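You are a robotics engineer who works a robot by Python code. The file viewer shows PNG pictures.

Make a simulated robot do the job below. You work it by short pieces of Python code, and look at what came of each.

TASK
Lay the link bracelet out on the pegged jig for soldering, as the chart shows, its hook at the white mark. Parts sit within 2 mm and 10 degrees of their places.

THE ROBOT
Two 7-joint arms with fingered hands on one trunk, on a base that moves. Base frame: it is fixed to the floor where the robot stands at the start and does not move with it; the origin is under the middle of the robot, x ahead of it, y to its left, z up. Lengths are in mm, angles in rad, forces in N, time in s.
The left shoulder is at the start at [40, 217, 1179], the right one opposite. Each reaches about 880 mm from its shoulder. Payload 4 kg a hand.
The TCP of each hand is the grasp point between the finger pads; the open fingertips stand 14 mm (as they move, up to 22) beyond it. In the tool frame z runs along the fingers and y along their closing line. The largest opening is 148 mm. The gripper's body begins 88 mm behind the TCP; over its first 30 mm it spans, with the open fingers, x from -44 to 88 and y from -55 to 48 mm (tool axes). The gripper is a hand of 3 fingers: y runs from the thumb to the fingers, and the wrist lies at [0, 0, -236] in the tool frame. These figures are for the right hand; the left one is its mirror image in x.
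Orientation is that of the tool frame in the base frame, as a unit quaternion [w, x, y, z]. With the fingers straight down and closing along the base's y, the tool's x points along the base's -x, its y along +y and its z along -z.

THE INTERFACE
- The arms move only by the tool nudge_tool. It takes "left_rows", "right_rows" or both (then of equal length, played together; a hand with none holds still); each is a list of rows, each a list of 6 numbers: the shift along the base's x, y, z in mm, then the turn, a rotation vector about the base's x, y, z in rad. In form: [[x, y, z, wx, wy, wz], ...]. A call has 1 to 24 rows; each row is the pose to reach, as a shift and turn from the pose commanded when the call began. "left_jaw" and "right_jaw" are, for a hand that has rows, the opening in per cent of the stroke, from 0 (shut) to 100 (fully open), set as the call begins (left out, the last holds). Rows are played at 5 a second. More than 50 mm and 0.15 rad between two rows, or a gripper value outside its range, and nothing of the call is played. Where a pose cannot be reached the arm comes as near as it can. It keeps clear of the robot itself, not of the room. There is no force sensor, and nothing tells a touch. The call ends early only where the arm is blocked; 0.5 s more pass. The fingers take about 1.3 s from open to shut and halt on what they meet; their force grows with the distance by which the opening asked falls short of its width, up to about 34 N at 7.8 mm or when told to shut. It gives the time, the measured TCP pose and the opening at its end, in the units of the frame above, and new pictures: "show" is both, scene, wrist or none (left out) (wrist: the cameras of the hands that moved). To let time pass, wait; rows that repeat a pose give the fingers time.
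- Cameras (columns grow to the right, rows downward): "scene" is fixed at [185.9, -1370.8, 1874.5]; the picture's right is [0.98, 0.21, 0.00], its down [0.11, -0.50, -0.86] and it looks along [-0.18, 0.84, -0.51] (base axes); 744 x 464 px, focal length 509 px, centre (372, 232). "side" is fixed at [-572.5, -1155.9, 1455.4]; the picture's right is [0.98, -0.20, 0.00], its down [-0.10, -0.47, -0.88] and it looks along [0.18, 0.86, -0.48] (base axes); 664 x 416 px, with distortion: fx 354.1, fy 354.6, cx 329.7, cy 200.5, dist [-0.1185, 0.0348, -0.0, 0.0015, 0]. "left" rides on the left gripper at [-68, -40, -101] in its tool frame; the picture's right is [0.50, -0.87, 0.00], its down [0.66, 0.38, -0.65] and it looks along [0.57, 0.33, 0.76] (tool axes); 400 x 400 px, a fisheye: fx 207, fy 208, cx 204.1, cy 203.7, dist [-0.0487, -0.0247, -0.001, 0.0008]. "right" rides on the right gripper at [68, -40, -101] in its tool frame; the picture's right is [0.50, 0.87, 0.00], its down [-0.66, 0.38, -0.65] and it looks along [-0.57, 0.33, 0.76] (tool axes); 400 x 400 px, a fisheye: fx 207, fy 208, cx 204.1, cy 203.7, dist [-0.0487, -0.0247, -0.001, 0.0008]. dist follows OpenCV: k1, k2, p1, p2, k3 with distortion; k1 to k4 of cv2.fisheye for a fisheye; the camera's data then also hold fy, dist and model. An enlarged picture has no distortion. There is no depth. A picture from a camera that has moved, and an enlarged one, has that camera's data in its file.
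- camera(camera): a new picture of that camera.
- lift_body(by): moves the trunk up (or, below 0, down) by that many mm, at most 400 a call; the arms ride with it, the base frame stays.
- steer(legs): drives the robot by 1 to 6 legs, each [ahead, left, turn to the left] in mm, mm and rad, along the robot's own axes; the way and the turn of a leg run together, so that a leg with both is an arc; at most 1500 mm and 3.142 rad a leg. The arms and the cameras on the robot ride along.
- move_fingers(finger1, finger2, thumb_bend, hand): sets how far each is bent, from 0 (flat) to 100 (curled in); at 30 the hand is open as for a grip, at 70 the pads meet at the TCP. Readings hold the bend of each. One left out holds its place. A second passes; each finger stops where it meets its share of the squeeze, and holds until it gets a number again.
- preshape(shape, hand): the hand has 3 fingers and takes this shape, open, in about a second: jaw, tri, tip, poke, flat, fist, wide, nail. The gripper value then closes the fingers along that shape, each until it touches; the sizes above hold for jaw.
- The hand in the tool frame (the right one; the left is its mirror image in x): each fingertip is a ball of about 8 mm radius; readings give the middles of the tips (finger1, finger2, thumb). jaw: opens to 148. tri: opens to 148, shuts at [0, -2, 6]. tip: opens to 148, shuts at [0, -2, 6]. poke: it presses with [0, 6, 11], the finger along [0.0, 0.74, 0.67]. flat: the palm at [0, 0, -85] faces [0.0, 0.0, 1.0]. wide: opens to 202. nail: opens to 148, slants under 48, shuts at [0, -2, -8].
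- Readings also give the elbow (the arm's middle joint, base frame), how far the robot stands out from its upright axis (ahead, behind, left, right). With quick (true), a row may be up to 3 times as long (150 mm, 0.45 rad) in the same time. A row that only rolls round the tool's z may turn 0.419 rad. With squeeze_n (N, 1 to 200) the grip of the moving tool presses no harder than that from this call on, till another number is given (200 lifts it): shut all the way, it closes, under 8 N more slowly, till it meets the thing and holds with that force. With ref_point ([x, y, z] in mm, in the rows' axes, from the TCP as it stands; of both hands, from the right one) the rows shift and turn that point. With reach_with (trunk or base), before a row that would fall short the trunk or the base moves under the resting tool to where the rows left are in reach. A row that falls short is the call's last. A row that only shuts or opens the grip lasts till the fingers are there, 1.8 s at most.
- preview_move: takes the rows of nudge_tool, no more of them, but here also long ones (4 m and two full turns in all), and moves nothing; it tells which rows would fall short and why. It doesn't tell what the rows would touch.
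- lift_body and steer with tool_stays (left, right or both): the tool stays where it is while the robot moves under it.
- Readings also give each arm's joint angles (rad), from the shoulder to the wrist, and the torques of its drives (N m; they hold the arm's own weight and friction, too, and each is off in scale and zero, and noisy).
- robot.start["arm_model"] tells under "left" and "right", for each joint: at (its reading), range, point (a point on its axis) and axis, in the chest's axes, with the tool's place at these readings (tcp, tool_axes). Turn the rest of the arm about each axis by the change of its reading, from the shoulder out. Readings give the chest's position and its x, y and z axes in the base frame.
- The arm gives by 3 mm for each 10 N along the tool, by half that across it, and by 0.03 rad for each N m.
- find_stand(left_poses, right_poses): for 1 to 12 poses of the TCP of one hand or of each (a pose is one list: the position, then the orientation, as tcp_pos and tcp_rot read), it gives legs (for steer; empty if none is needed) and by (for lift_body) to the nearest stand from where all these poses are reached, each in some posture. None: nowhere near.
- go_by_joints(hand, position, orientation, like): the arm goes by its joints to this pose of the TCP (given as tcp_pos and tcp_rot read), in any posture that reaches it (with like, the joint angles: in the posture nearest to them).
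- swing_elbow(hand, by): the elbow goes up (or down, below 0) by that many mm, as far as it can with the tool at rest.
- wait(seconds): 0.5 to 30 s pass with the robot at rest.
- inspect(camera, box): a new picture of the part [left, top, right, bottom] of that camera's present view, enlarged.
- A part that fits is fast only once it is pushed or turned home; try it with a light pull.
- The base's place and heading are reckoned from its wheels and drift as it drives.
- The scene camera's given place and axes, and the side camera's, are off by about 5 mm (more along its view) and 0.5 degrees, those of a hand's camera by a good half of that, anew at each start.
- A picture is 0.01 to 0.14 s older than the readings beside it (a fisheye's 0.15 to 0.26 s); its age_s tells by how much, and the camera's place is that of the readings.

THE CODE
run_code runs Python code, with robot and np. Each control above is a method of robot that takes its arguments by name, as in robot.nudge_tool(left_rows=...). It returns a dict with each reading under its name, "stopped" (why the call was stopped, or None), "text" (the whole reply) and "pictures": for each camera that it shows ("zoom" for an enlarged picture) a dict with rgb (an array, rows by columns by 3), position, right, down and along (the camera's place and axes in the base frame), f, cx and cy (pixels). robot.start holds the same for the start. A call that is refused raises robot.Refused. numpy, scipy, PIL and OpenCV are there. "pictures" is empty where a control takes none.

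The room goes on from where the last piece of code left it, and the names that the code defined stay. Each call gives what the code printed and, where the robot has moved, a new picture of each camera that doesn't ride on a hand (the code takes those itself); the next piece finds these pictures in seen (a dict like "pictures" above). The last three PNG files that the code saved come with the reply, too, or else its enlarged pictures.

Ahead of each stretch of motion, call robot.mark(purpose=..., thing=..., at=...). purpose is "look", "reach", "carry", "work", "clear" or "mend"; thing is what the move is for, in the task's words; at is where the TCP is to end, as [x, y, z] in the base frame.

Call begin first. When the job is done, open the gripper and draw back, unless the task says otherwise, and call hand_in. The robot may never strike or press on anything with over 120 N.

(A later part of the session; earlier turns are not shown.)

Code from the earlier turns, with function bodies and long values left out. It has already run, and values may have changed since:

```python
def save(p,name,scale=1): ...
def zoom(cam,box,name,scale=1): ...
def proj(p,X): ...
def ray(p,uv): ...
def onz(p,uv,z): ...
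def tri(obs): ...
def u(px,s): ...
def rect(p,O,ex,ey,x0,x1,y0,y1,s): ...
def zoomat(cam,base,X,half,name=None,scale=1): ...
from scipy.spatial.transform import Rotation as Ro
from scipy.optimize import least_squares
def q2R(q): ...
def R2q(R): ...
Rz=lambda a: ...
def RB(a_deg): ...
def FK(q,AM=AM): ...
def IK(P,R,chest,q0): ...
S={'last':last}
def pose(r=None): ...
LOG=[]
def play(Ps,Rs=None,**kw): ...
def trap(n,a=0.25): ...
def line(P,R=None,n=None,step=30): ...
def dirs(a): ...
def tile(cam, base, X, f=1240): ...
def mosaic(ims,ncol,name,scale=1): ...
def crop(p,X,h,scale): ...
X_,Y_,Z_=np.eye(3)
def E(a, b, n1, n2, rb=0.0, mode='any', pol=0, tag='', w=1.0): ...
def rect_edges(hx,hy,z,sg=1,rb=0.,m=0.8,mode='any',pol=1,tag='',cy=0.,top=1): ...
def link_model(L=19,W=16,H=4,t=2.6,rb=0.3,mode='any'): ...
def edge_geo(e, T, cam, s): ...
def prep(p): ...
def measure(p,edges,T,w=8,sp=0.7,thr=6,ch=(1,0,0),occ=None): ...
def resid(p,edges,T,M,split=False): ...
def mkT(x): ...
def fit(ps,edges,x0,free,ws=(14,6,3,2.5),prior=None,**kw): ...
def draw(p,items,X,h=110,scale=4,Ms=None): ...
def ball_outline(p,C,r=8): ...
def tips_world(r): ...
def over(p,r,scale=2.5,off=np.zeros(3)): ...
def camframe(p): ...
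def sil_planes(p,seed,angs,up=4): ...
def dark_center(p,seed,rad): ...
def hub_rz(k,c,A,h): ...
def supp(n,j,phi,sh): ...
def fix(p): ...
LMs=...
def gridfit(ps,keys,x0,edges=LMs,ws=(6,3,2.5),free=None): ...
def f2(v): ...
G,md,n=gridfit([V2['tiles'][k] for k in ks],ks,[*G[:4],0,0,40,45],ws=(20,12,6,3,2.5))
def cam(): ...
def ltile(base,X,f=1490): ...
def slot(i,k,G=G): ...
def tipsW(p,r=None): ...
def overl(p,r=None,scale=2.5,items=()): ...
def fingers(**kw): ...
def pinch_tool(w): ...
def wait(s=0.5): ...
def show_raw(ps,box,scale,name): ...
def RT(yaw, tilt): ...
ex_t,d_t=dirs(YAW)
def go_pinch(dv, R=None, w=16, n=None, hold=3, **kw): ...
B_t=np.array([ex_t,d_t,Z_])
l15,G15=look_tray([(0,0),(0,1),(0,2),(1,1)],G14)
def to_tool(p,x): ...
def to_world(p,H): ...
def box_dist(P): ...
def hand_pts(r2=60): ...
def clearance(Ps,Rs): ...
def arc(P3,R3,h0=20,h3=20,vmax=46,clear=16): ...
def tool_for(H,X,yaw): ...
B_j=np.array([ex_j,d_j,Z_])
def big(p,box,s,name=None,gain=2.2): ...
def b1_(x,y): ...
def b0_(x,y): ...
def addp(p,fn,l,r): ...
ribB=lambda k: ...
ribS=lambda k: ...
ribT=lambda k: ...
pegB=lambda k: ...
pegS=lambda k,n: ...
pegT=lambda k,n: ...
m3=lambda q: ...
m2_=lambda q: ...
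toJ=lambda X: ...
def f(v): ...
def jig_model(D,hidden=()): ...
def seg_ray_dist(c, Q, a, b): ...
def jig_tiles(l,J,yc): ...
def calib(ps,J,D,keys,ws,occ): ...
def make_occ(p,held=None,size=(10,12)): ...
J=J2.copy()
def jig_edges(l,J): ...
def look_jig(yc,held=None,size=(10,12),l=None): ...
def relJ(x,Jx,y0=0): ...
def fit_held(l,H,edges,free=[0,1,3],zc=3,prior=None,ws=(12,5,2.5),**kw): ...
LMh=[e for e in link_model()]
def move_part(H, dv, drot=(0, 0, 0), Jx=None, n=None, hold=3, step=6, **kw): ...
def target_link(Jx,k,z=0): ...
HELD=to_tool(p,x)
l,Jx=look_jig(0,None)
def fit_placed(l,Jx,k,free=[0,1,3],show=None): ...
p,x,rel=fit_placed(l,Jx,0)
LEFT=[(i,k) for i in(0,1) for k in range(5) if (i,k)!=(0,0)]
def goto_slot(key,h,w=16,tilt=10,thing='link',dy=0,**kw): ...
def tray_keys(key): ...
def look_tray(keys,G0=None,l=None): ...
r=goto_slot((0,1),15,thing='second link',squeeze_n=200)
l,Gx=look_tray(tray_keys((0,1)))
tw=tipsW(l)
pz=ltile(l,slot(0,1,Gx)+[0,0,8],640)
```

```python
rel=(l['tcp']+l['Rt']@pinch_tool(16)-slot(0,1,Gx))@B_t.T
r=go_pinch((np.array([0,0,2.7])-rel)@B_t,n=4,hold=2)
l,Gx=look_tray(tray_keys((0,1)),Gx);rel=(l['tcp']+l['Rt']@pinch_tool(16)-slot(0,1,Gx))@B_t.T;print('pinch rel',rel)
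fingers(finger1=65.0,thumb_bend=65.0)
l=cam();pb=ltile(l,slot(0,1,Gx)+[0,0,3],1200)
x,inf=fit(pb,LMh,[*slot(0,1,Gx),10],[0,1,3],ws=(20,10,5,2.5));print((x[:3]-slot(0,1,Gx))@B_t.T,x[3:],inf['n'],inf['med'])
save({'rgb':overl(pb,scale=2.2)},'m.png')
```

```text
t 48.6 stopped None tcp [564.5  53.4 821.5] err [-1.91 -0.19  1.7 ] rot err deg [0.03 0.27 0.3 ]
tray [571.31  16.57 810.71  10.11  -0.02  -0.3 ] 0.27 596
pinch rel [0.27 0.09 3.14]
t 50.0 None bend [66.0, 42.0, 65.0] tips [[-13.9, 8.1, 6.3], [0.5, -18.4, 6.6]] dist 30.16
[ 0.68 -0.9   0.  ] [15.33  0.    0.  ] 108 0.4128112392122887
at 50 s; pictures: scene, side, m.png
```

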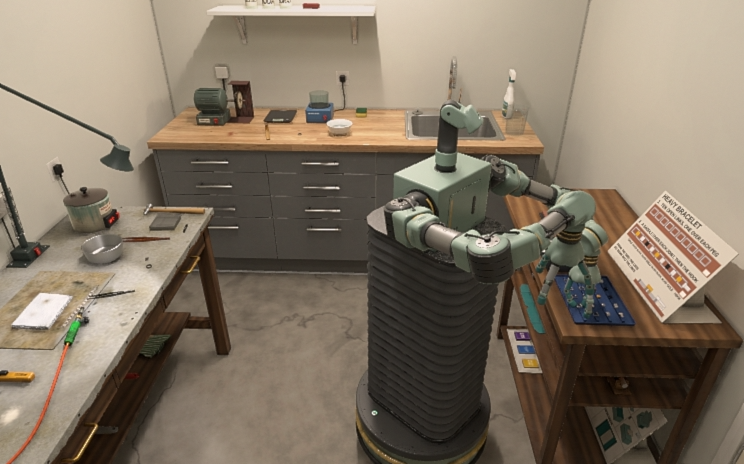

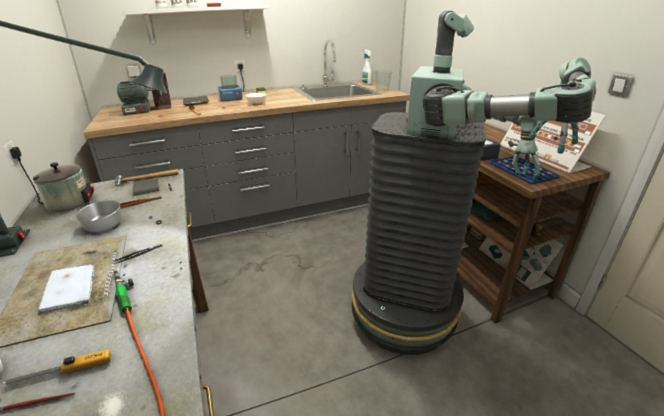

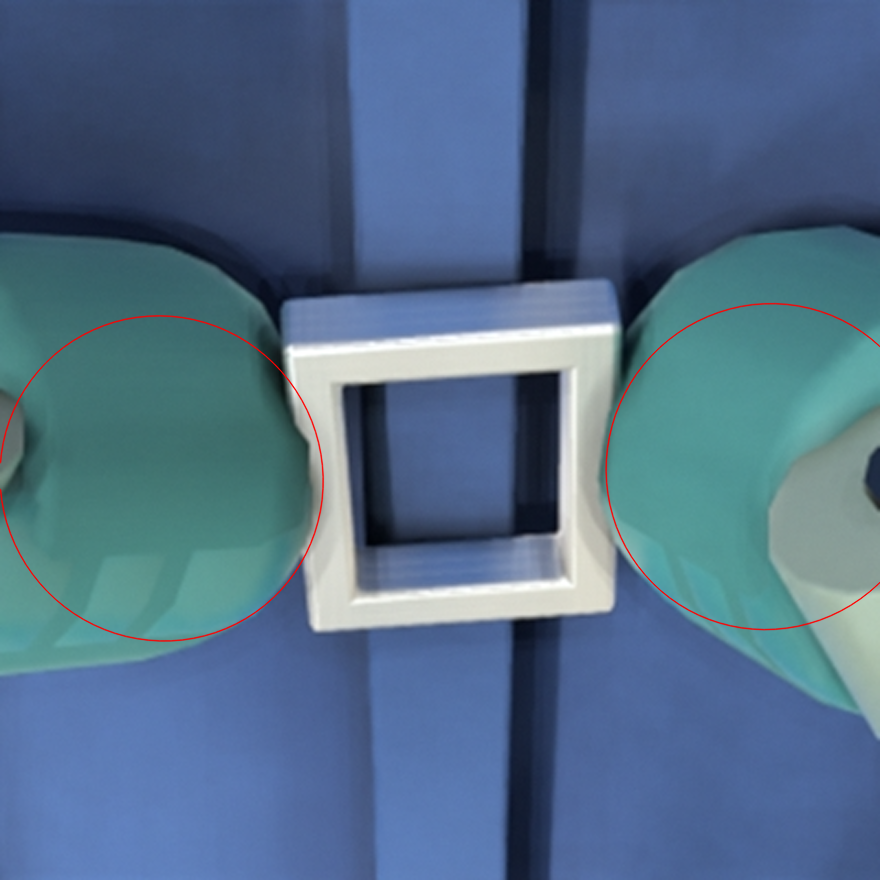

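```python
H0=to_tool(pb,x);tips0=np.array(S['last']['left_fingertips'])
robot.mark(purpose='carry',thing='second link to its peg',at=[528,643,839])
r=play([S['P']+[0,0,z] for z in (2,6,12,16,18,18)])
print(r['left_bend'],r['left_fingertips'])
l=cam();p,x1,inf=fit_held(l,H0,LMh,[0,1,3],ws=(25,12,5,2.5));p,x2,inf=fit_held(l,to_tool(p,x1),LMh,[0,1,3,4,5],prior=[9,9,9,9,3,3],ws=(6,2.5));print(x2[3:])
save({'rgb':overl(p,scale=2.2,items=[(LMs,mkT(x2),(255,0,0))])},'m.png')
```

```text
t 51.5 stopped None tcp [564.9  53.4 838.1] err [-1.51 -0.19  0.3 ] rot err deg [0.03 0.27 0.3 ]
[64.0, 42.0, 65.0] [[-16.1, 9.2, 6.0], [51.1, 29.2, 6.2], [0.1, -16.1, 5.3]]
held moved [-1.2  -0.12  0.  ] [-9.25  0.    0.  ] 115 0.41
held moved [ 0.06 -0.1   0.  ] [ 1.31 -0.7  -2.32] 121 0.26
[ 7.27 -0.69 -2.28]
at 52 s; pictures: scene, side, m.png
```

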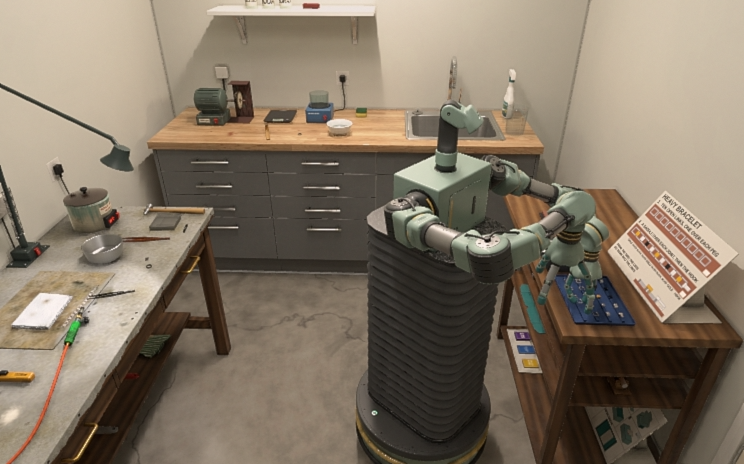

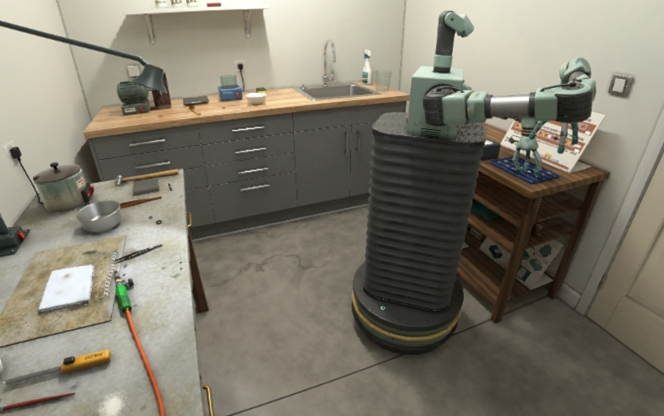

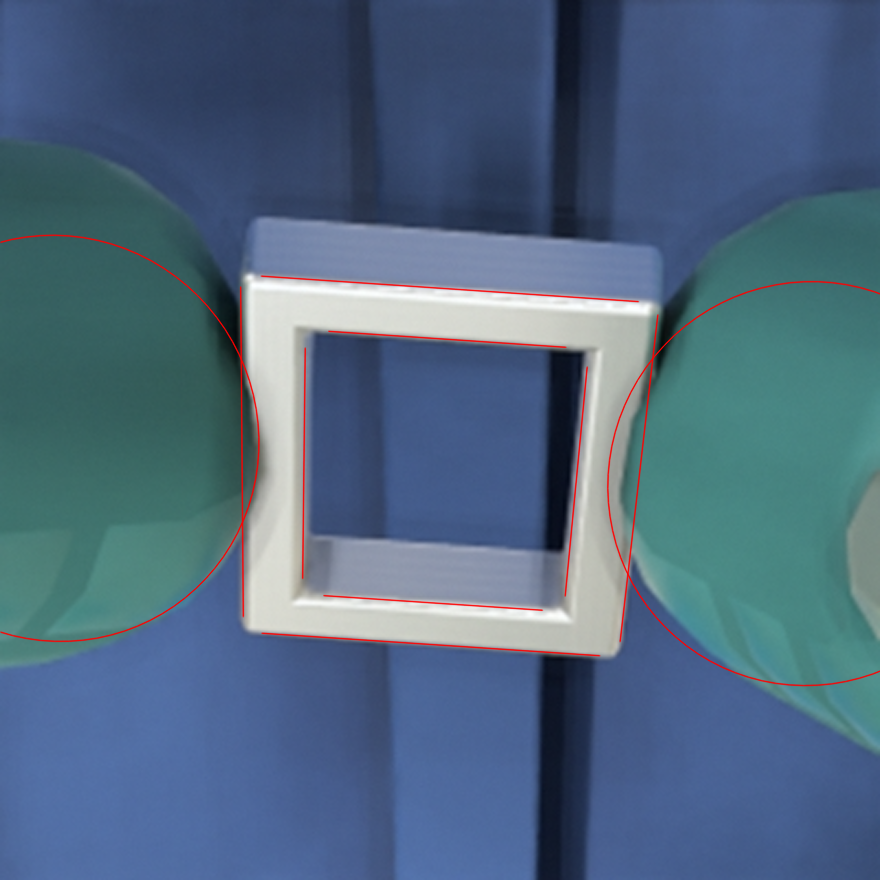

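```python
HELD=to_tool(p,x2)
def carry_to(H,y,z,**kw):
    R,t=mkT(np.r_[J[:4],0,0]);Pt,Rt_=tool_for(H,t+R@np.array([0,y,z]),J[3])
    Ps,Rs=arc(Pt+S['joff'],Rt_,h0=10,h3=40)
    r=play(Ps+Ps[-1:]*2,Rs+Rs[-1:]*2,**kw);print(r['left_bend'],r['left_fingertips']);return r
def survey(y,H,edges=LMh,size=(10,12),free=[0,1,3,4,5],prior=[9,9,9,9,2,1.5],zc=3):
    l,Jx=look_jig(y,H,size);p,x,inf=fit_held(l,H,edges,[0,1,3],zc=zc,ws=(20,10,5));x,inf=fit(p,edges,x,free,prior=prior,ws=(4,2.5))
    rel=relJ(x,Jx,y);print('rel',rel,inf['n'],round(inf['med'],2));return l,Jx,p,x,rel
r=carry_to(HELD,-21,9)
l,Jx,p,x,rel=survey(-21,HELD)
fit_placed(l,Jx,0)
save({'rgb':overl(p,scale=2.2,items=[(LMs,mkT(x),(255,0,0))])},'m.png')
```

```text
arc len 635 rows 18 step 44 up 100 90 clear 17 top 913
t 55.6 stopped None tcp [529.9 642.8 848. ] err [-1.58 -0.88  1.36] rot err deg [ 0.07  0.13 -0.19]
[64.0, 42.0, 65.0] [[-16.1, 9.2, 6.0], [51.1, 29.2, 6.2], [0.1, -16.1, 5.3]]
jig [523.61 672.15 827.94   9.93   0.14  -0.11] 646 0.08
held moved [0.31 0.24 0.  ] [-0.34  0.    0.  ] 116 0.38
rel [ 0.57 -0.6   9.26 -0.44  0.31  0.16] 121 0.21
link 0 [-0.31 -0.01  0.    3.22  0.01  0.01] 131 0.24
at 56 s; pictures: scene, side, m.png
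```

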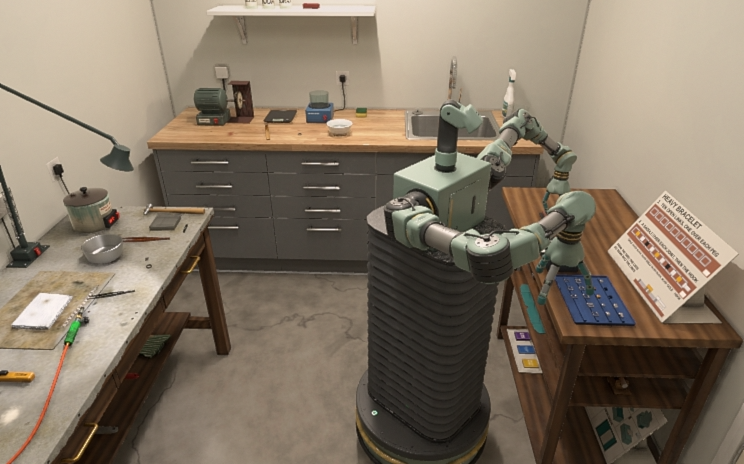

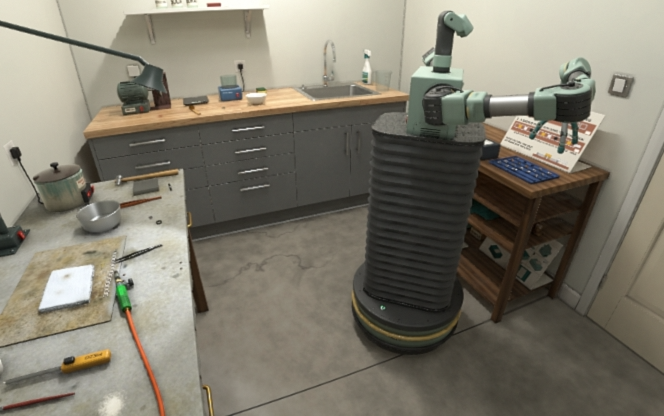

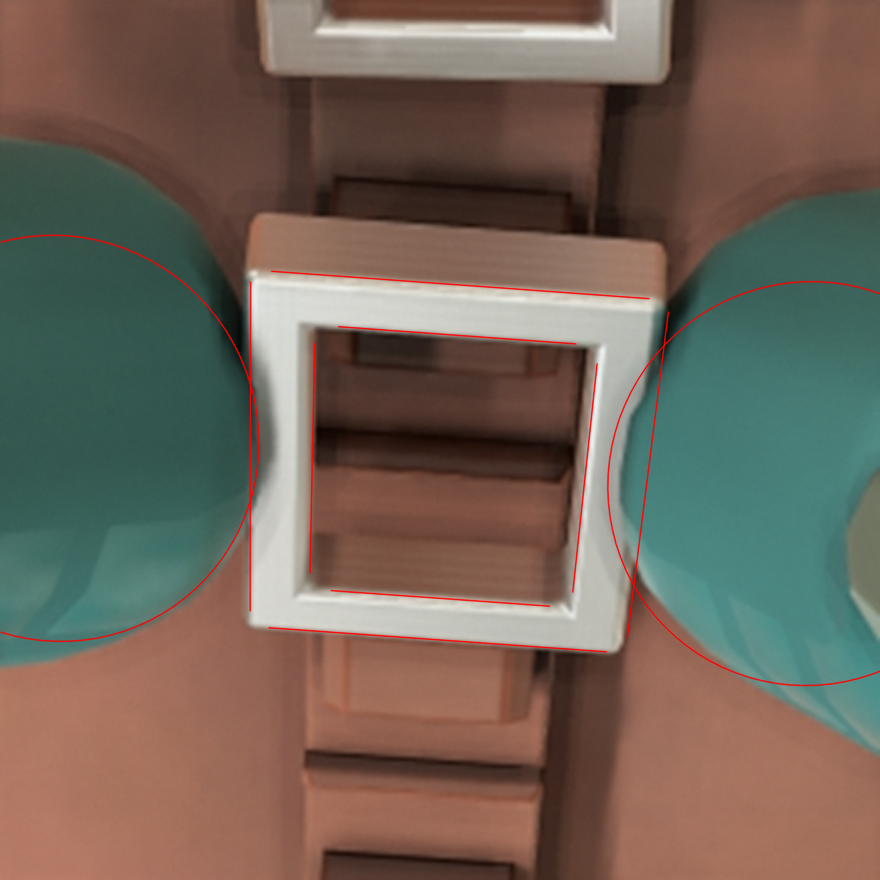

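```python
def lower(H,rel,goal,Jx,n=5,hold=3,rot=True):
    # sideways and turning corrections come in the first rows, the rest is straight down
    Rj=mkT(Jx)[0];dv=np.array(goal,float)-rel[:3];dr=-rel[3:]*rot;w=Rj@np.radians([dr[1],dr[2],dr[0]]);C=S['P']+S['R']@H[1]
    Ps=[];Rs=[]
    for i,sz in enumerate(trap(n,.4)):
        sh=min(1,(i+1)/2);R=Ro.from_rotvec(w*sh).as_matrix()@S['R'];Ps.append(C+Rj@(dv*[sh,sh,sz])-R@H[1]);Rs.append(R)
    return play(Ps+Ps[-1:]*hold,Rs+Rs[-1:]*hold)
HELD=to_tool(p,x);rel0=rel.copy()
r=lower(HELD,rel,[0,0,.3],Jx,hold=2)
l,Jx,p,x,rel=survey(-21,HELD)
save({'rgb':overl(p,scale=2.2,items=[(LMs,target_link(Jx,1),(0,255,0))])},'m.png')
```

```text
t 57.1 stopped None tcp [528.7 644.8 839.6] err [-2.15  0.52  1.87] rot err deg [ 0.13  0.48 -0.07]
jig [521.43 670.46 827.89   9.96   0.03   0.08] 640 0.14
held moved [-0.25  1.11  0.  ] [0.35 0.   0.  ] 100 0.54
rel [-0.21  2.83  0.68  0.08  0.84  0.35] 106 0.35
at 57 s; pictures: scene, side, m.png
```

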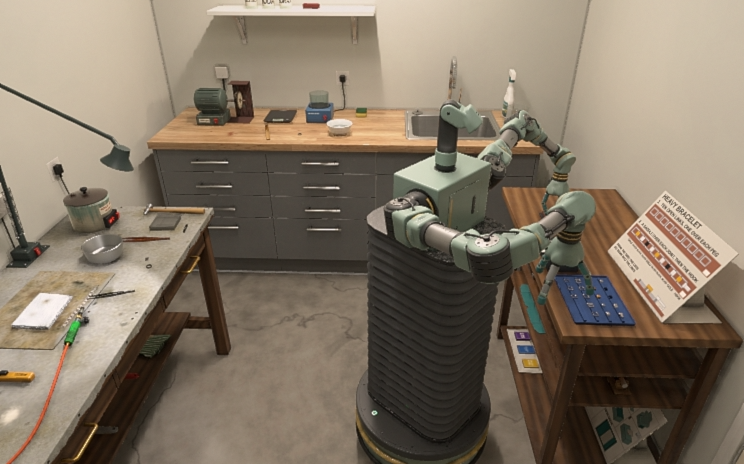

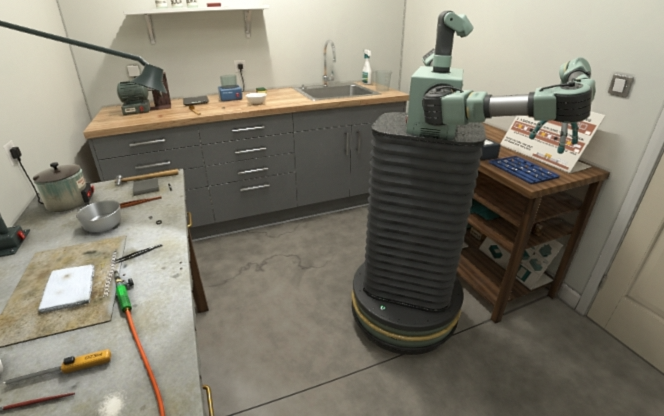

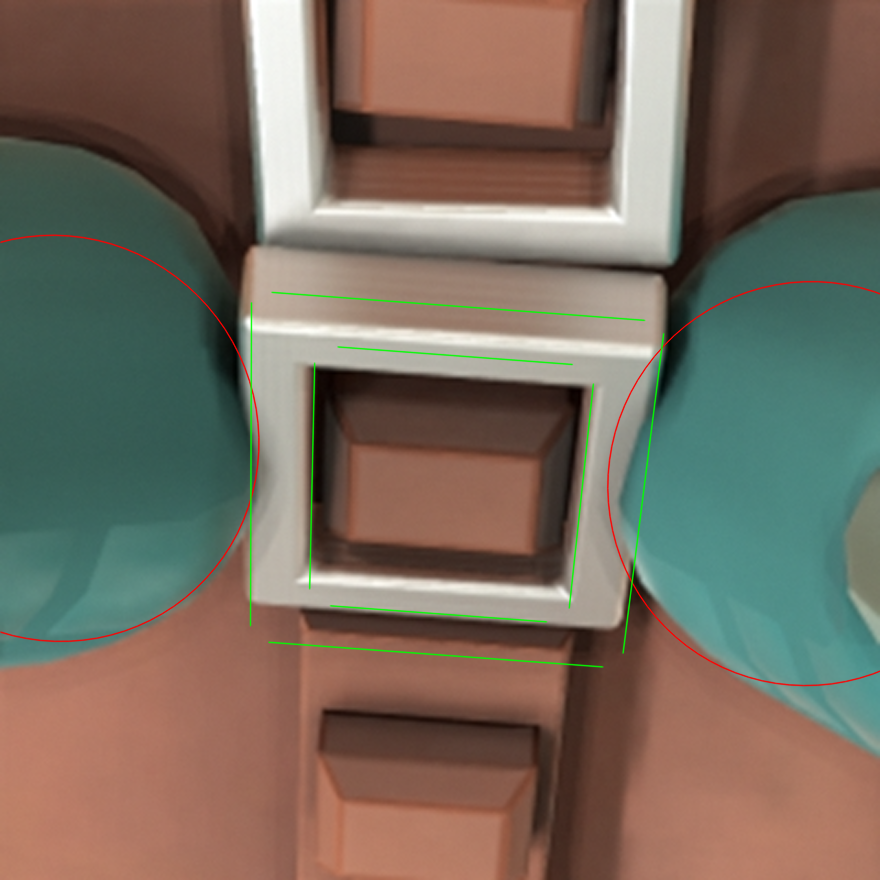

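```python
Rj,tj=mkT(Jx)
for z0 in (0.7,1.5,2.2):
    x0=np.r_[tj+Rj@np.array([-.2,-21+1.7+.9*(z0-.7),z0]),Jx[3],12,0]
    xx,inf=fit(p,LMh,x0,[0,1,3,4],ws=(12,6,3,2.5));rr=relJ(xx,Jx,-21);Rx,tx=mkT(xx)
    print(rr,inf['n'],round(inf['med'],2),'bottom ends',[((tx+Rx@np.array([0,s*9.5,0]))-tj)@Rj+[0,21,0] for s in(1,-1)],'tips',((tipsW(l)[[0,2]]-tx)@Rx).mean(0))
print(S['last']['left_fingertips'],'hand moved to',relJ(to_world(l,to_tool(p,x)),Jx,-21)[:3])
fit_placed(l,Jx,0)
for P,R,r in LOG[-6:]: print(r['time'],P,r['left_joint angles'],r['chest position'])
```

```text
[-0.22  1.68  0.7   0.52 11.32 -0.08] 115 0.41 bottom ends [array([-0.3 , 10.99,  2.56]), array([-0.14, -7.64, -1.16])] tips [-0.35  1.25  3.88]
[-0.2   2.4   1.5   0.4  11.67 -0.08] 113 0.42 bottom ends [array([-0.27, 11.71,  3.42]), array([-0.14, -6.9 , -0.42])] tips [-0.38  0.4   3.24]
[-0.16  3.04  2.2   0.29 11.98 -0.08] 113 0.45 bottom ends [array([-0.2 , 12.33,  4.17]), array([-0.11, -6.25,  0.23])] tips [-0.43 -0.35  2.68]
[[-16.1, 9.2, 6.0], [51.1, 29.2, 6.2], [0.1, -16.1, 5.3]] hand moved to [-0.21  2.83  0.68]
link 0 [-0.29  0.17 -0.    3.45 -0.    0.  ] 119 0.46
41.6 [530.68 664.12 838.26] [0.993, 1.88, -1.871, 1.087, -1.098, 1.304, -0.052] [75.3, 76.6, 1179.0]
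47.3 [565.74  52.68 832.08] [0.881, 0.916, -1.04, 2.089, -2.578, 1.887, 1.679] [76.2, 73.2, 1177.9]
48.6 [566.41  53.59 819.8 ] [0.857, 0.915, -1.042, 2.073, -2.587, 1.861, 1.677] [76.2, 73.2, 1177.9]
51.5 [566.41  53.59 837.8 ] [0.894, 0.922, -1.037, 2.096, -2.569, 1.899, 1.676] [76.2, 73.2, 1177.9]
55.6 [531.48 643.68 846.64] [0.916, 1.965, -1.758, 1.316, -1.159, 1.138, 0.017] [75.4, 75.3, 1178.5]
57.1 [530.85 644.28 837.73] [0.934, 1.951, -1.796, 1.293, -1.131, 1.126, 0.0] [75.3, 75.3, 1178.5]
at 57 s; pictures: 367_zoom.png
```

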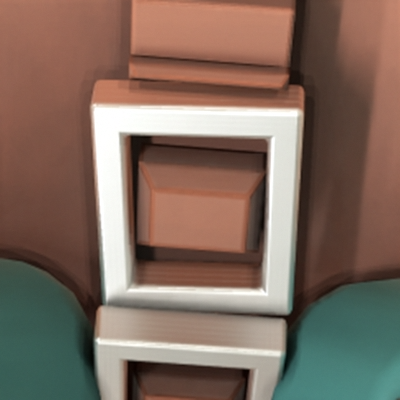

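```python
x0=np.r_[tj+Rj@np.array([-.2,-21+2.9,2.0]),Jx[3],12,0];xx,inf=fit(p,LMh,x0,[0,1,3,4],ws=(6,3,2.5));HELD=to_tool(p,xx)
robot.mark(purpose='mend',thing='second link onto its peg',at=[float(v) for v in l['tcp']+np.array([.2,-2.3,-2])@B_j])
r=play([S['P']+np.array(v)@B_j for v in ([0,-.3,1],[.1,-1.5,1.4],[.2,-2.3,1.2],[.2,-2.3,1.2],[.2,-2.3,1.2],[.2,-2.3,1.2])]);print(r['left_fingertips'])
l,Jx=look_jig(-21,HELD);print('hand says',relJ(to_world(l,HELD),Jx,-21))
p,x,inf=fit_held(l,HELD,LMh,[0,1,3,4],ws=(20,10,5,2.5));rel=relJ(x,Jx,-21);print(rel)
save({'rgb':overl(p,scale=2.2,items=[(LMs,mkT(x),(255,0,0))])},'m.png')
```

```text
t 58.4 stopped None tcp [528.5 640.7 840.3] err [-2.94 -1.35  1.37] rot err deg [ 0.13  0.48 -0.07]
[[-16.1, 9.2, 6.0], [51.1, 29.2, 6.2], [0.1, -16.1, 5.3]]
jig [522.06 671.85 827.18  10.04   0.07   0.02] 607 0.07
hand says [-0.28 -0.31  2.49  0.34 11.87  0.02]
held moved [0.22 0.32 0.  ] [ 0.09 -3.86  0.  ] 113 0.41
[-0.06  0.01  2.49  0.44  8.01  0.02]
at 58 s; pictures: scene, side, m.png
```

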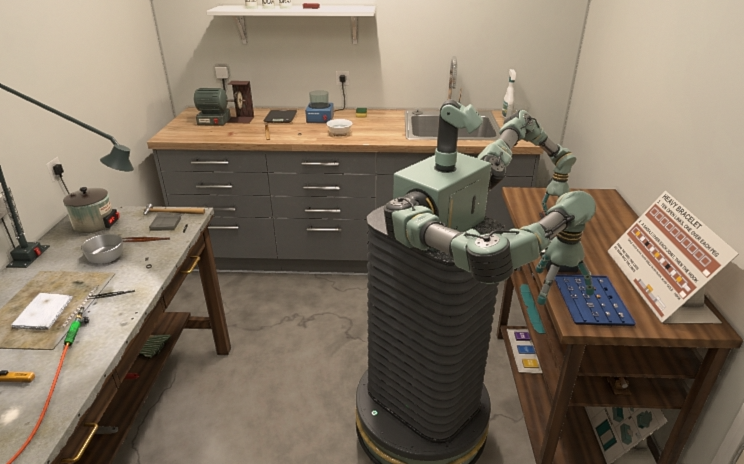

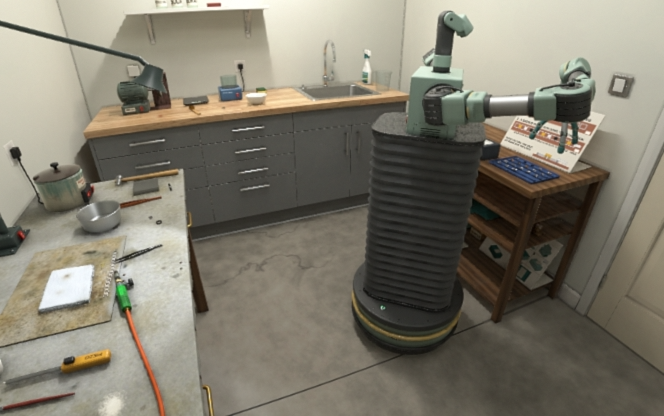

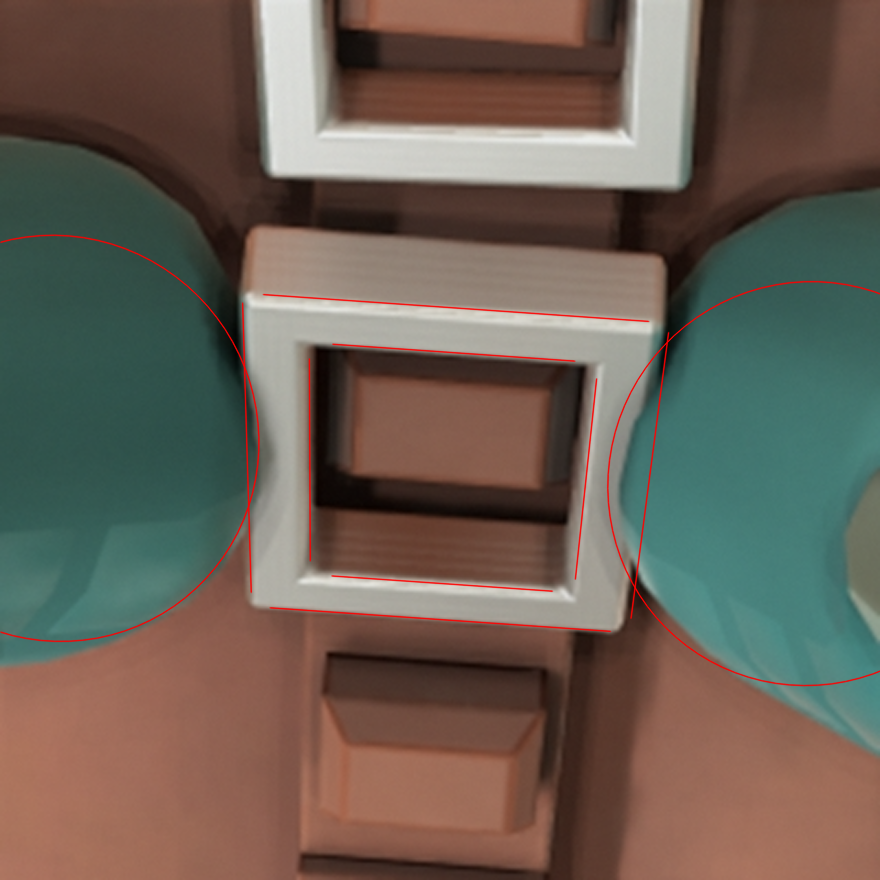

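```python
HELD=to_tool(p,x)
r=play([S['P']+np.array([0,0,-2.6*k]) for k in (.3,.7,1,1,1,1)]);print(r['left_fingertips'])
l,Jx=look_jig(-21,HELD);print('hand says',relJ(to_world(l,HELD),Jx,-21))
p,x,inf=fit_held(l,HELD,LMh,[0,1,3,4],ws=(25,12,5,2.5));rel=relJ(x,Jx,-21);print(rel)
save({'rgb':overl(p,scale=2.2,items=[(LMs,target_link(Jx,1),(0,255,0))])},'m.png')
```

```text
t 59.7 stopped None tcp [529.6 641.5 838. ] err [-1.84 -0.55  1.67] rot err deg [ 0.13  0.48 -0.07]
[[-16.1, 9.2, 6.0], [51.1, 29.2, 6.2], [0.1, -16.1, 5.3]]
jig [521.12 671.65 828.01   9.89   0.09  -0.57] 650 0.09
hand says [ 0.62  0.6  -0.34  0.38  8.06  0.55]
held moved [-0.17 -1.17  0.  ] [-0.36 -8.35  0.  ] 117 0.28
[ 0.45 -0.57 -0.33  0.1  -0.29  0.55]
at 60 s; pictures: scene, side, m.png
```

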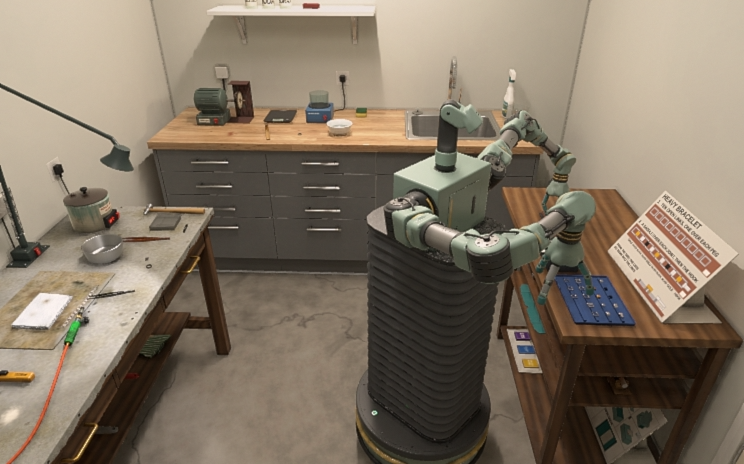

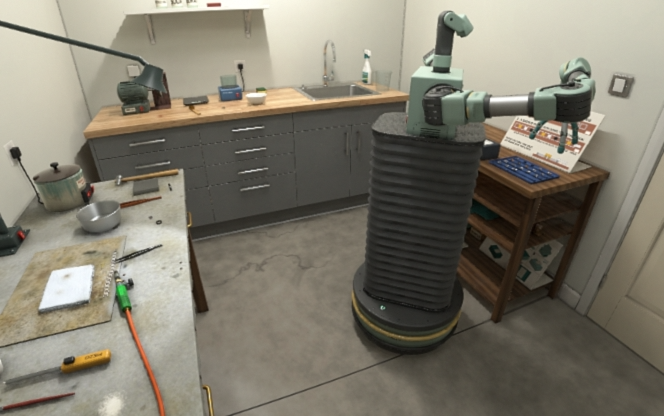

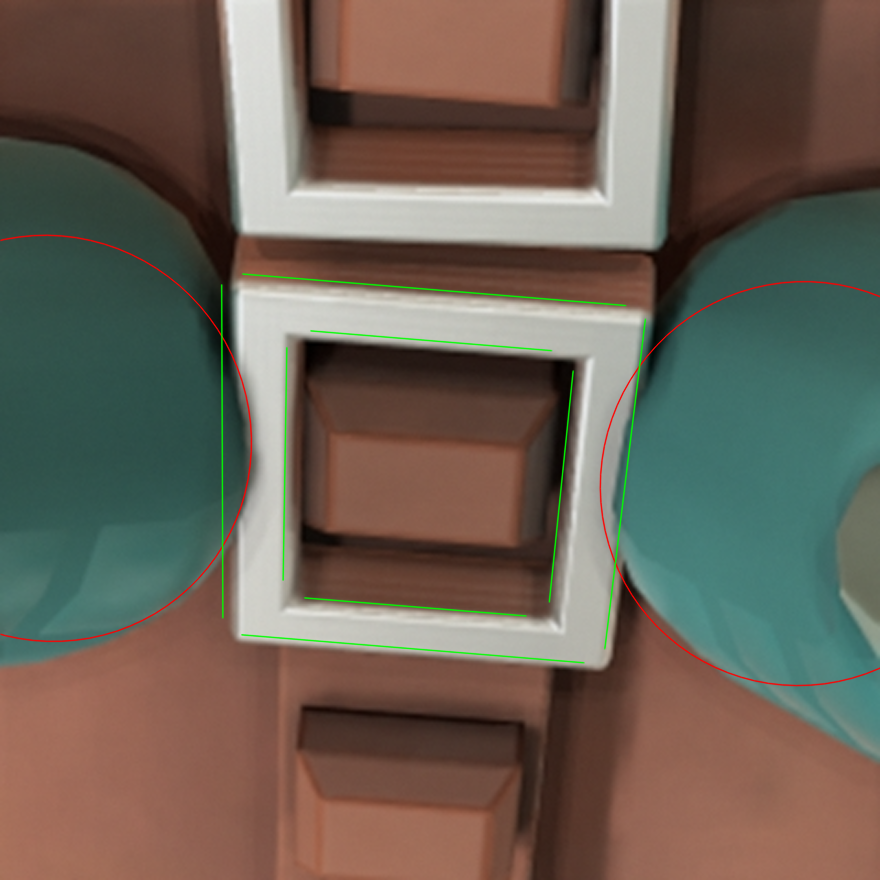

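```python
robot.mark(purpose='clear',thing='second link',at=[float(v) for v in l['tcp']+[0,0,15]])
fingers(finger1=62.4,thumb_bend=62.4)
PLACED=[0,1];LEFT.remove((0,1))
l,Jx=look_jig(-21,None)
pa,x,rel=fit_placed(l,Jx,0,[0,1,3,4]);p,x,rel=fit_placed(l,Jx,1,[0,1,3,4])
print((S['P']-l['tcp'])+(Jx[:3]-J[:3]),S['joff'])
ok=abs(rel[0])<.8 and abs(rel[1])<.6 and abs(rel[4])<2.5
save({'rgb':overl(p,scale=2,items=[(LMs,target_link(Jx,1,0),(0,255,0))])},'m.png')
def pinch_rel(l,Gx,key,w=16): return (l['tcp']+l['Rt']@pinch_tool(w)-slot(*key,Gx))@B_t.T
if ok:
    r=goto_slot((0,2),14,thing='third link');print(r['left_bend'],r['left_fingertips'])
    l,Gx=look_tray(tray_keys((0,2)));print('pinch rel',pinch_rel(l,Gx,(0,2)))
    wait(.5)
    l,Gx=look_tray(tray_keys((0,2)));print('pinch rel',pinch_rel(l,Gx,(0,2)))
```

```text
t 60.9 None bend [62.0, 42.0, 62.0] tips [[-19.6, 10.5, 5.7], [-0.5, -21.9, 5.6]] dist 37.61
jig [521.43 669.8  827.36   9.9   -0.03   0.02] 651 0.12
link 0 [-0.24  0.12 -0.    3.27 -0.25 -0.  ] 131 0.34
link 1 [ 0.32 -0.07  0.    0.05 -0.13 -0.  ] 102 0.23
[ 1.6   0.04 -1.3 ] [ 2.52  0.9  -0.79]
arc len 599 rows 17 step 45 up 80 130 clear 16 top 913
t 64.8 stopped None tcp [554.6  97.2 831.9] err [-3.29  0.21  0.82] rot err deg [0.18 0.3  0.04]
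[62.0, 42.0, 62.0] [[-19.6, 10.5, 5.7], [51.1, 29.2, 6.2], [-0.5, -21.9, 5.6]]
tray [570.43  15.99 810.01  10.03   0.04  -0.17] 0.25 611
pinch rel [-1.16  0.52 14.31]
t 65.3 bend [62.0, 42.0, 62.0] tips [[-19.6, 10.5, 5.7], [-0.5, -21.9, 5.6]] dist 37.61 [554.8, 97.5, 832.2]
tray [570.54  16.36 811.11  10.07   0.01  -0.27] 0.27 609
pinch rel [-0.94  0.38 13.59]
at 65 s; pictures: scene, side, m.png
```

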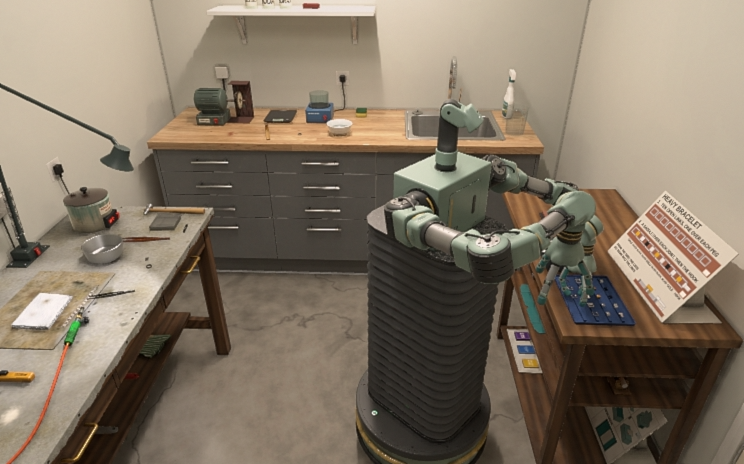

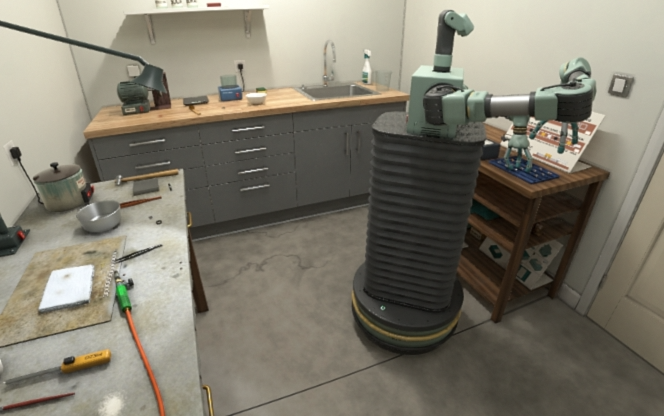

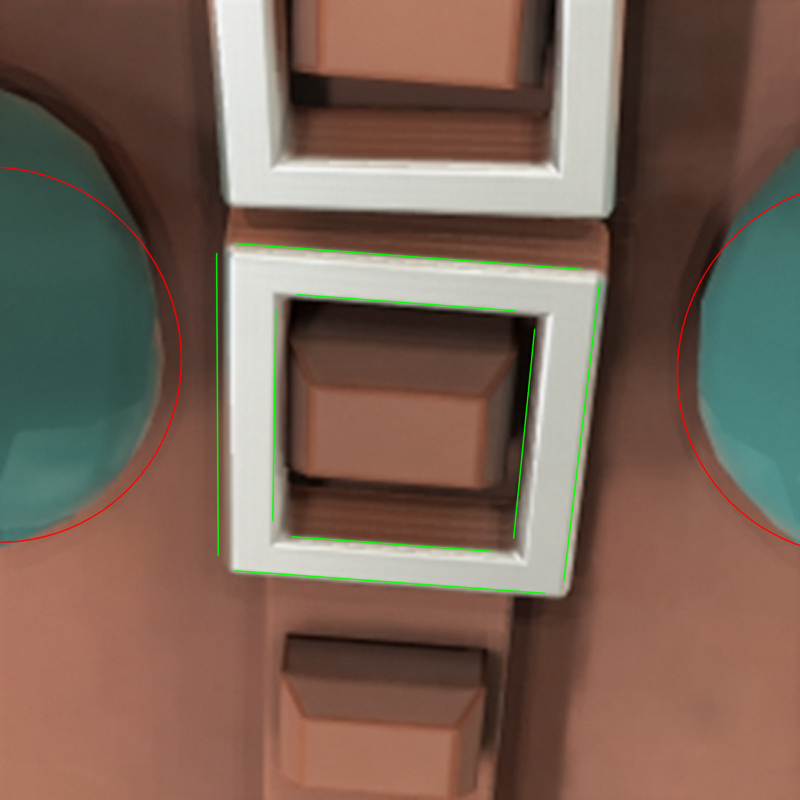

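```python
DATA=[]
def carry_to(H,y,z,**kw):
    R,t=mkT(np.r_[J[:4],0,0]);Pt,Rt_=tool_for(H,t+R@np.array([0,y,z]),J[3])
    Ps,Rs=arc(Pt+S['joff'],Rt_,h0=70,h3=70)
    r=play(Ps+Ps[-1:]*4,Rs+Rs[-1:]*4,**kw);print(r['left_bend'],r['left_fingertips']);return r
def arc(P3,R3,h0=20,h3=20,vmax=47,clear=16):
    P0=S['P'];P3=np.array(P3,float);w=Ro.from_matrix(R3@S['R'].T).as_rotvec();t=np.linspace(0,1,300)[:,None];best=None
    cl=min(clear,clearance([P0+S['off'],P3+S['off']],[S['R'],R3])-2)
    for a in range(h0,260,10):
        for b in range(h3,260,10):
            C=(1-t)**3*P0+3*(1-t)**2*t*(P0+Z_*a)+3*(1-t)*t**2*(P3+Z_*b)+t**3*P3
            L=np.r_[0,np.cumsum(np.linalg.norm(np.diff(C,axis=0),axis=1))]
            if best is not None and L[-1]>=best[0]: continue
            idx=np.arange(0,300,6);c=clearance(C[idx]+S['off'],[Ro.from_rotvec(w*k).as_matrix()@S['R'] for k in L[idx]/L[-1]])
            if c>=cl: best=(L[-1],C,L,a,b,c)
    Lt,C,L,a,b,c=best
    for n in range(6,21):
        tt=(np.arange(n)+.5);v=np.minimum(1,np.minimum(tt/3.5,(n-tt)/4));s=np.cumsum(v)/v.sum()
        if Lt/v.sum()<=vmax: break
    assert Lt/v.sum()<49.5
    Ps=[np.array([np.interp(k*Lt,L,C[:,i]) for i in range(3)]) for k in s];Rs=[Ro.from_rotvec(w*k).as_matrix()@S['R'] for k in s]
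    print('arc len %.0f rows %d step %.0f up %d %d clear %.0f top %.0f'%(Lt,n,Lt/v.sum(),a,b,c,C[:,2].max()));return Ps,Rs
def goto_slot(key,h,w=16,tilt=10,thing='link',dy=0,**kw):
    R=RT(10.05,tilt);P=slot(*key)+d_t*dy+Z_*h+S['toff']-R@pinch_tool(w)
    robot.mark(purpose='reach',thing=thing,at=[float(v) for v in P-Z_*(h-3)])
    Ps,Rs=arc(P,R,h0=70,h3=70)
    return play(Ps+Ps[-1:]*4,Rs+Rs[-1:]*4,**kw)
def pick_link(key,l,Gx,num=65.0):
    rel=pinch_rel(l,Gx,key);cmd=np.array([0,0.4,2.7])-rel
    go_pinch(cmd@B_t,n=4,hold=3)
    l,Gx=look_tray(tray_keys(key),Gx);rel2=pinch_rel(l,Gx,key);print('pinch rel',rel2,'move err',rel2-rel-cmd)
    assert abs(rel2[0])<1.5 and 1.5<rel2[2]<3.8 and abs(rel2[1])<2
    S['toff']=S['P']+S['R']@pinch_tool(16)-rel2@B_t-slot(*key)
    fingers(finger1=num,thumb_bend=num)
    l2_=cam();C=slot(*key,Gx)+(l2_['tcp']-l['tcp']);pb=ltile(l2_,C+[0,0,3],1200)
    x,inf=fit(pb,LMh,[*C,10],[0,1,3],ws=(20,10,5,2.5));print('gripped',(x[:3]-C)@B_t.T,x[3:],inf['n'],round(inf['med'],2))
    LEFT.remove(key);xn=np.r_[C+np.array([-.2,-.7,0])@B_t,8,0,0]
    return to_tool(pb,xn),pb
S['joff']=np.array([2.0,0.0,-1.0])
HELD,pb=pick_link((0,2),l,Gx)
def jig_at(y): R,t=mkT(J);return [float(v) for v in t+R@np.array([0,y-9,10.])]
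robot.mark(purpose='carry',thing='third link to its peg',at=jig_at(-42))
r=carry_to(HELD,-42,13)
l,Jx,p,x,rel=survey(-42,HELD)
mosaic([overl(pb,scale=2),overl(p,scale=2,items=[(LMs,mkT(x),(255,0,0))])],2,'m.png')
```

```text
t 66.8 stopped None tcp [557.3  96.5 822. ] err [-1.51 -0.67  1.81] rot err deg [0.18 0.3  0.04]
tray [570.97  17.12 811.51  10.02  -0.01  -0.09] 0.26 613
pinch rel [0.19 0.26 2.85] move err [ 0.19 -0.14  0.15]
t 68.1 None bend [66.0, 42.0, 63.0] tips [[-14.4, 7.1, 6.6], [0.3, -18.2, 4.6]] dist 29.33
gripped [ 1.35 -0.97  0.  ] [15.41  0.    0.  ] 112 0.17
arc len 584 rows 17 step 44 up 140 80 clear 18 top 918
t 72.8 stopped None tcp [533.1 623.  851.2] err [-0.68  1.13  1.21] rot err deg [-0.02  0.26  0.12]
[66.0, 42.0, 64.0] [[-15.0, 7.1, 4.8], [51.1, 29.2, 6.2], [0.3, -18.1, 5.9]]
jig [520.89 670.05 827.6   10.05  -0.47  -0.04] 633 0.05
held moved [1.92 0.52 0.  ] [5.34 0.   0.  ] 111 0.39
rel [ 2.62 -0.19 13.5   4.38  0.17  1.78] 118 0.25
at 73 s; pictures: scene, side, m.png
```

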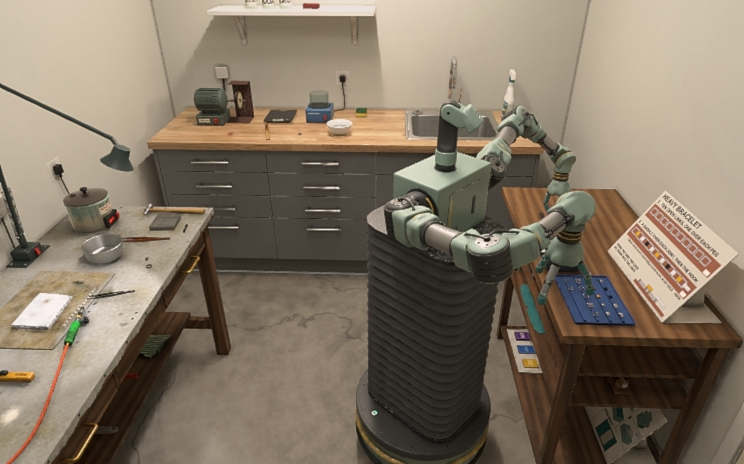

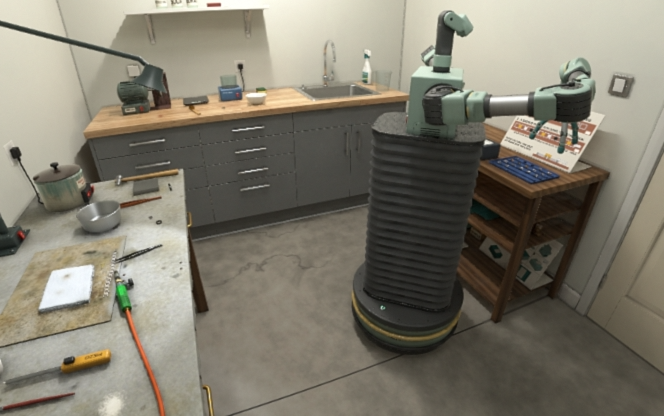

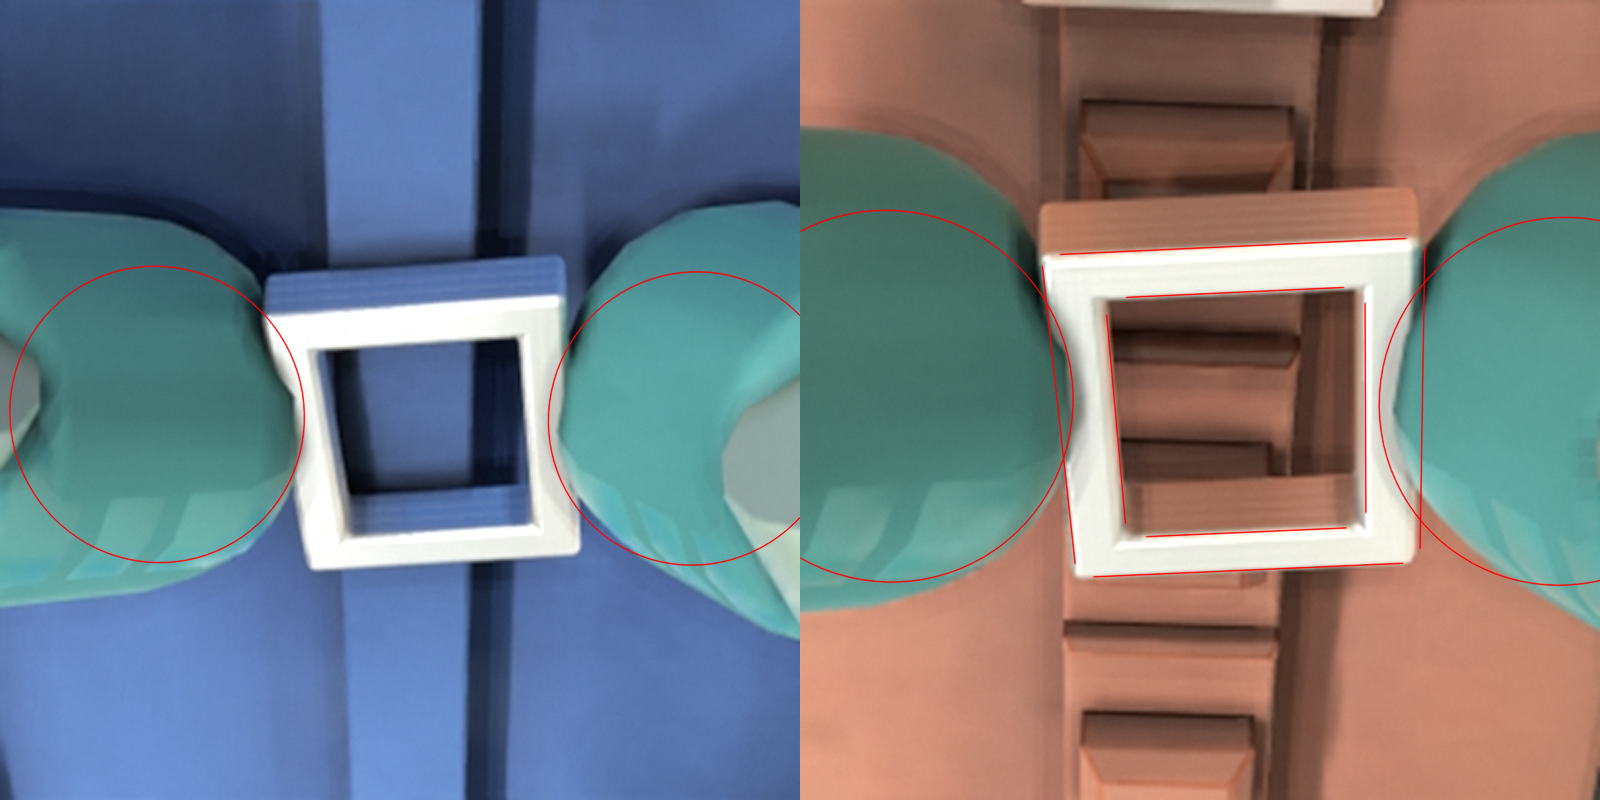

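```python
def step(y,H,rel,goal,Jx,n=4,hold=3,rot=True,**kw):
    lower(H,rel,goal,Jx,n=n,hold=hold,rot=rot)
    l,Jx,p,x,rel2=survey(y,H,**kw);hs=relJ(to_world(l,H),Jx,y);err=hs[:3]-np.array(goal)
    DATA.append(dict(y=y,cmd=np.array(goal)-rel[:3],rot=-rel[3:]*rot,err=err,rerr=hs[3:]-rel[3:]*(1-rot),q=S['last']['left_joint angles']));print('arm err',err,DATA[-1]['rerr'])
    return l,Jx,p,x,rel2
HELD=to_tool(p,x)
l,Jx,p,x,rel=step(-42,HELD,rel,[0,0,5.5],Jx)
save({'rgb':overl(p,scale=2,items=[(LMs,target_link(Jx,2,rel[2]),(0,255,0))])},'m.png')
```

```text
t 74.2 stopped None tcp [528.5 620.7 844. ] err [-1.77 -0.84  2.04] rot err deg [0.27 0.27 0.17]
jig [521.37 671.98 827.87   9.95   0.05  -0.02] 533 0.04
held moved [-0.02 -0.03  0.  ] [-0.11  0.    0.  ] 114 0.3
rel [-1.12 -0.3   4.7  -0.13 -0.38 -0.06] 119 0.29
arm err [-1.09 -0.27 -0.8 ] [ 0.11 -0.45 -0.23]
at 74 s; pictures: scene, side, m.png
```

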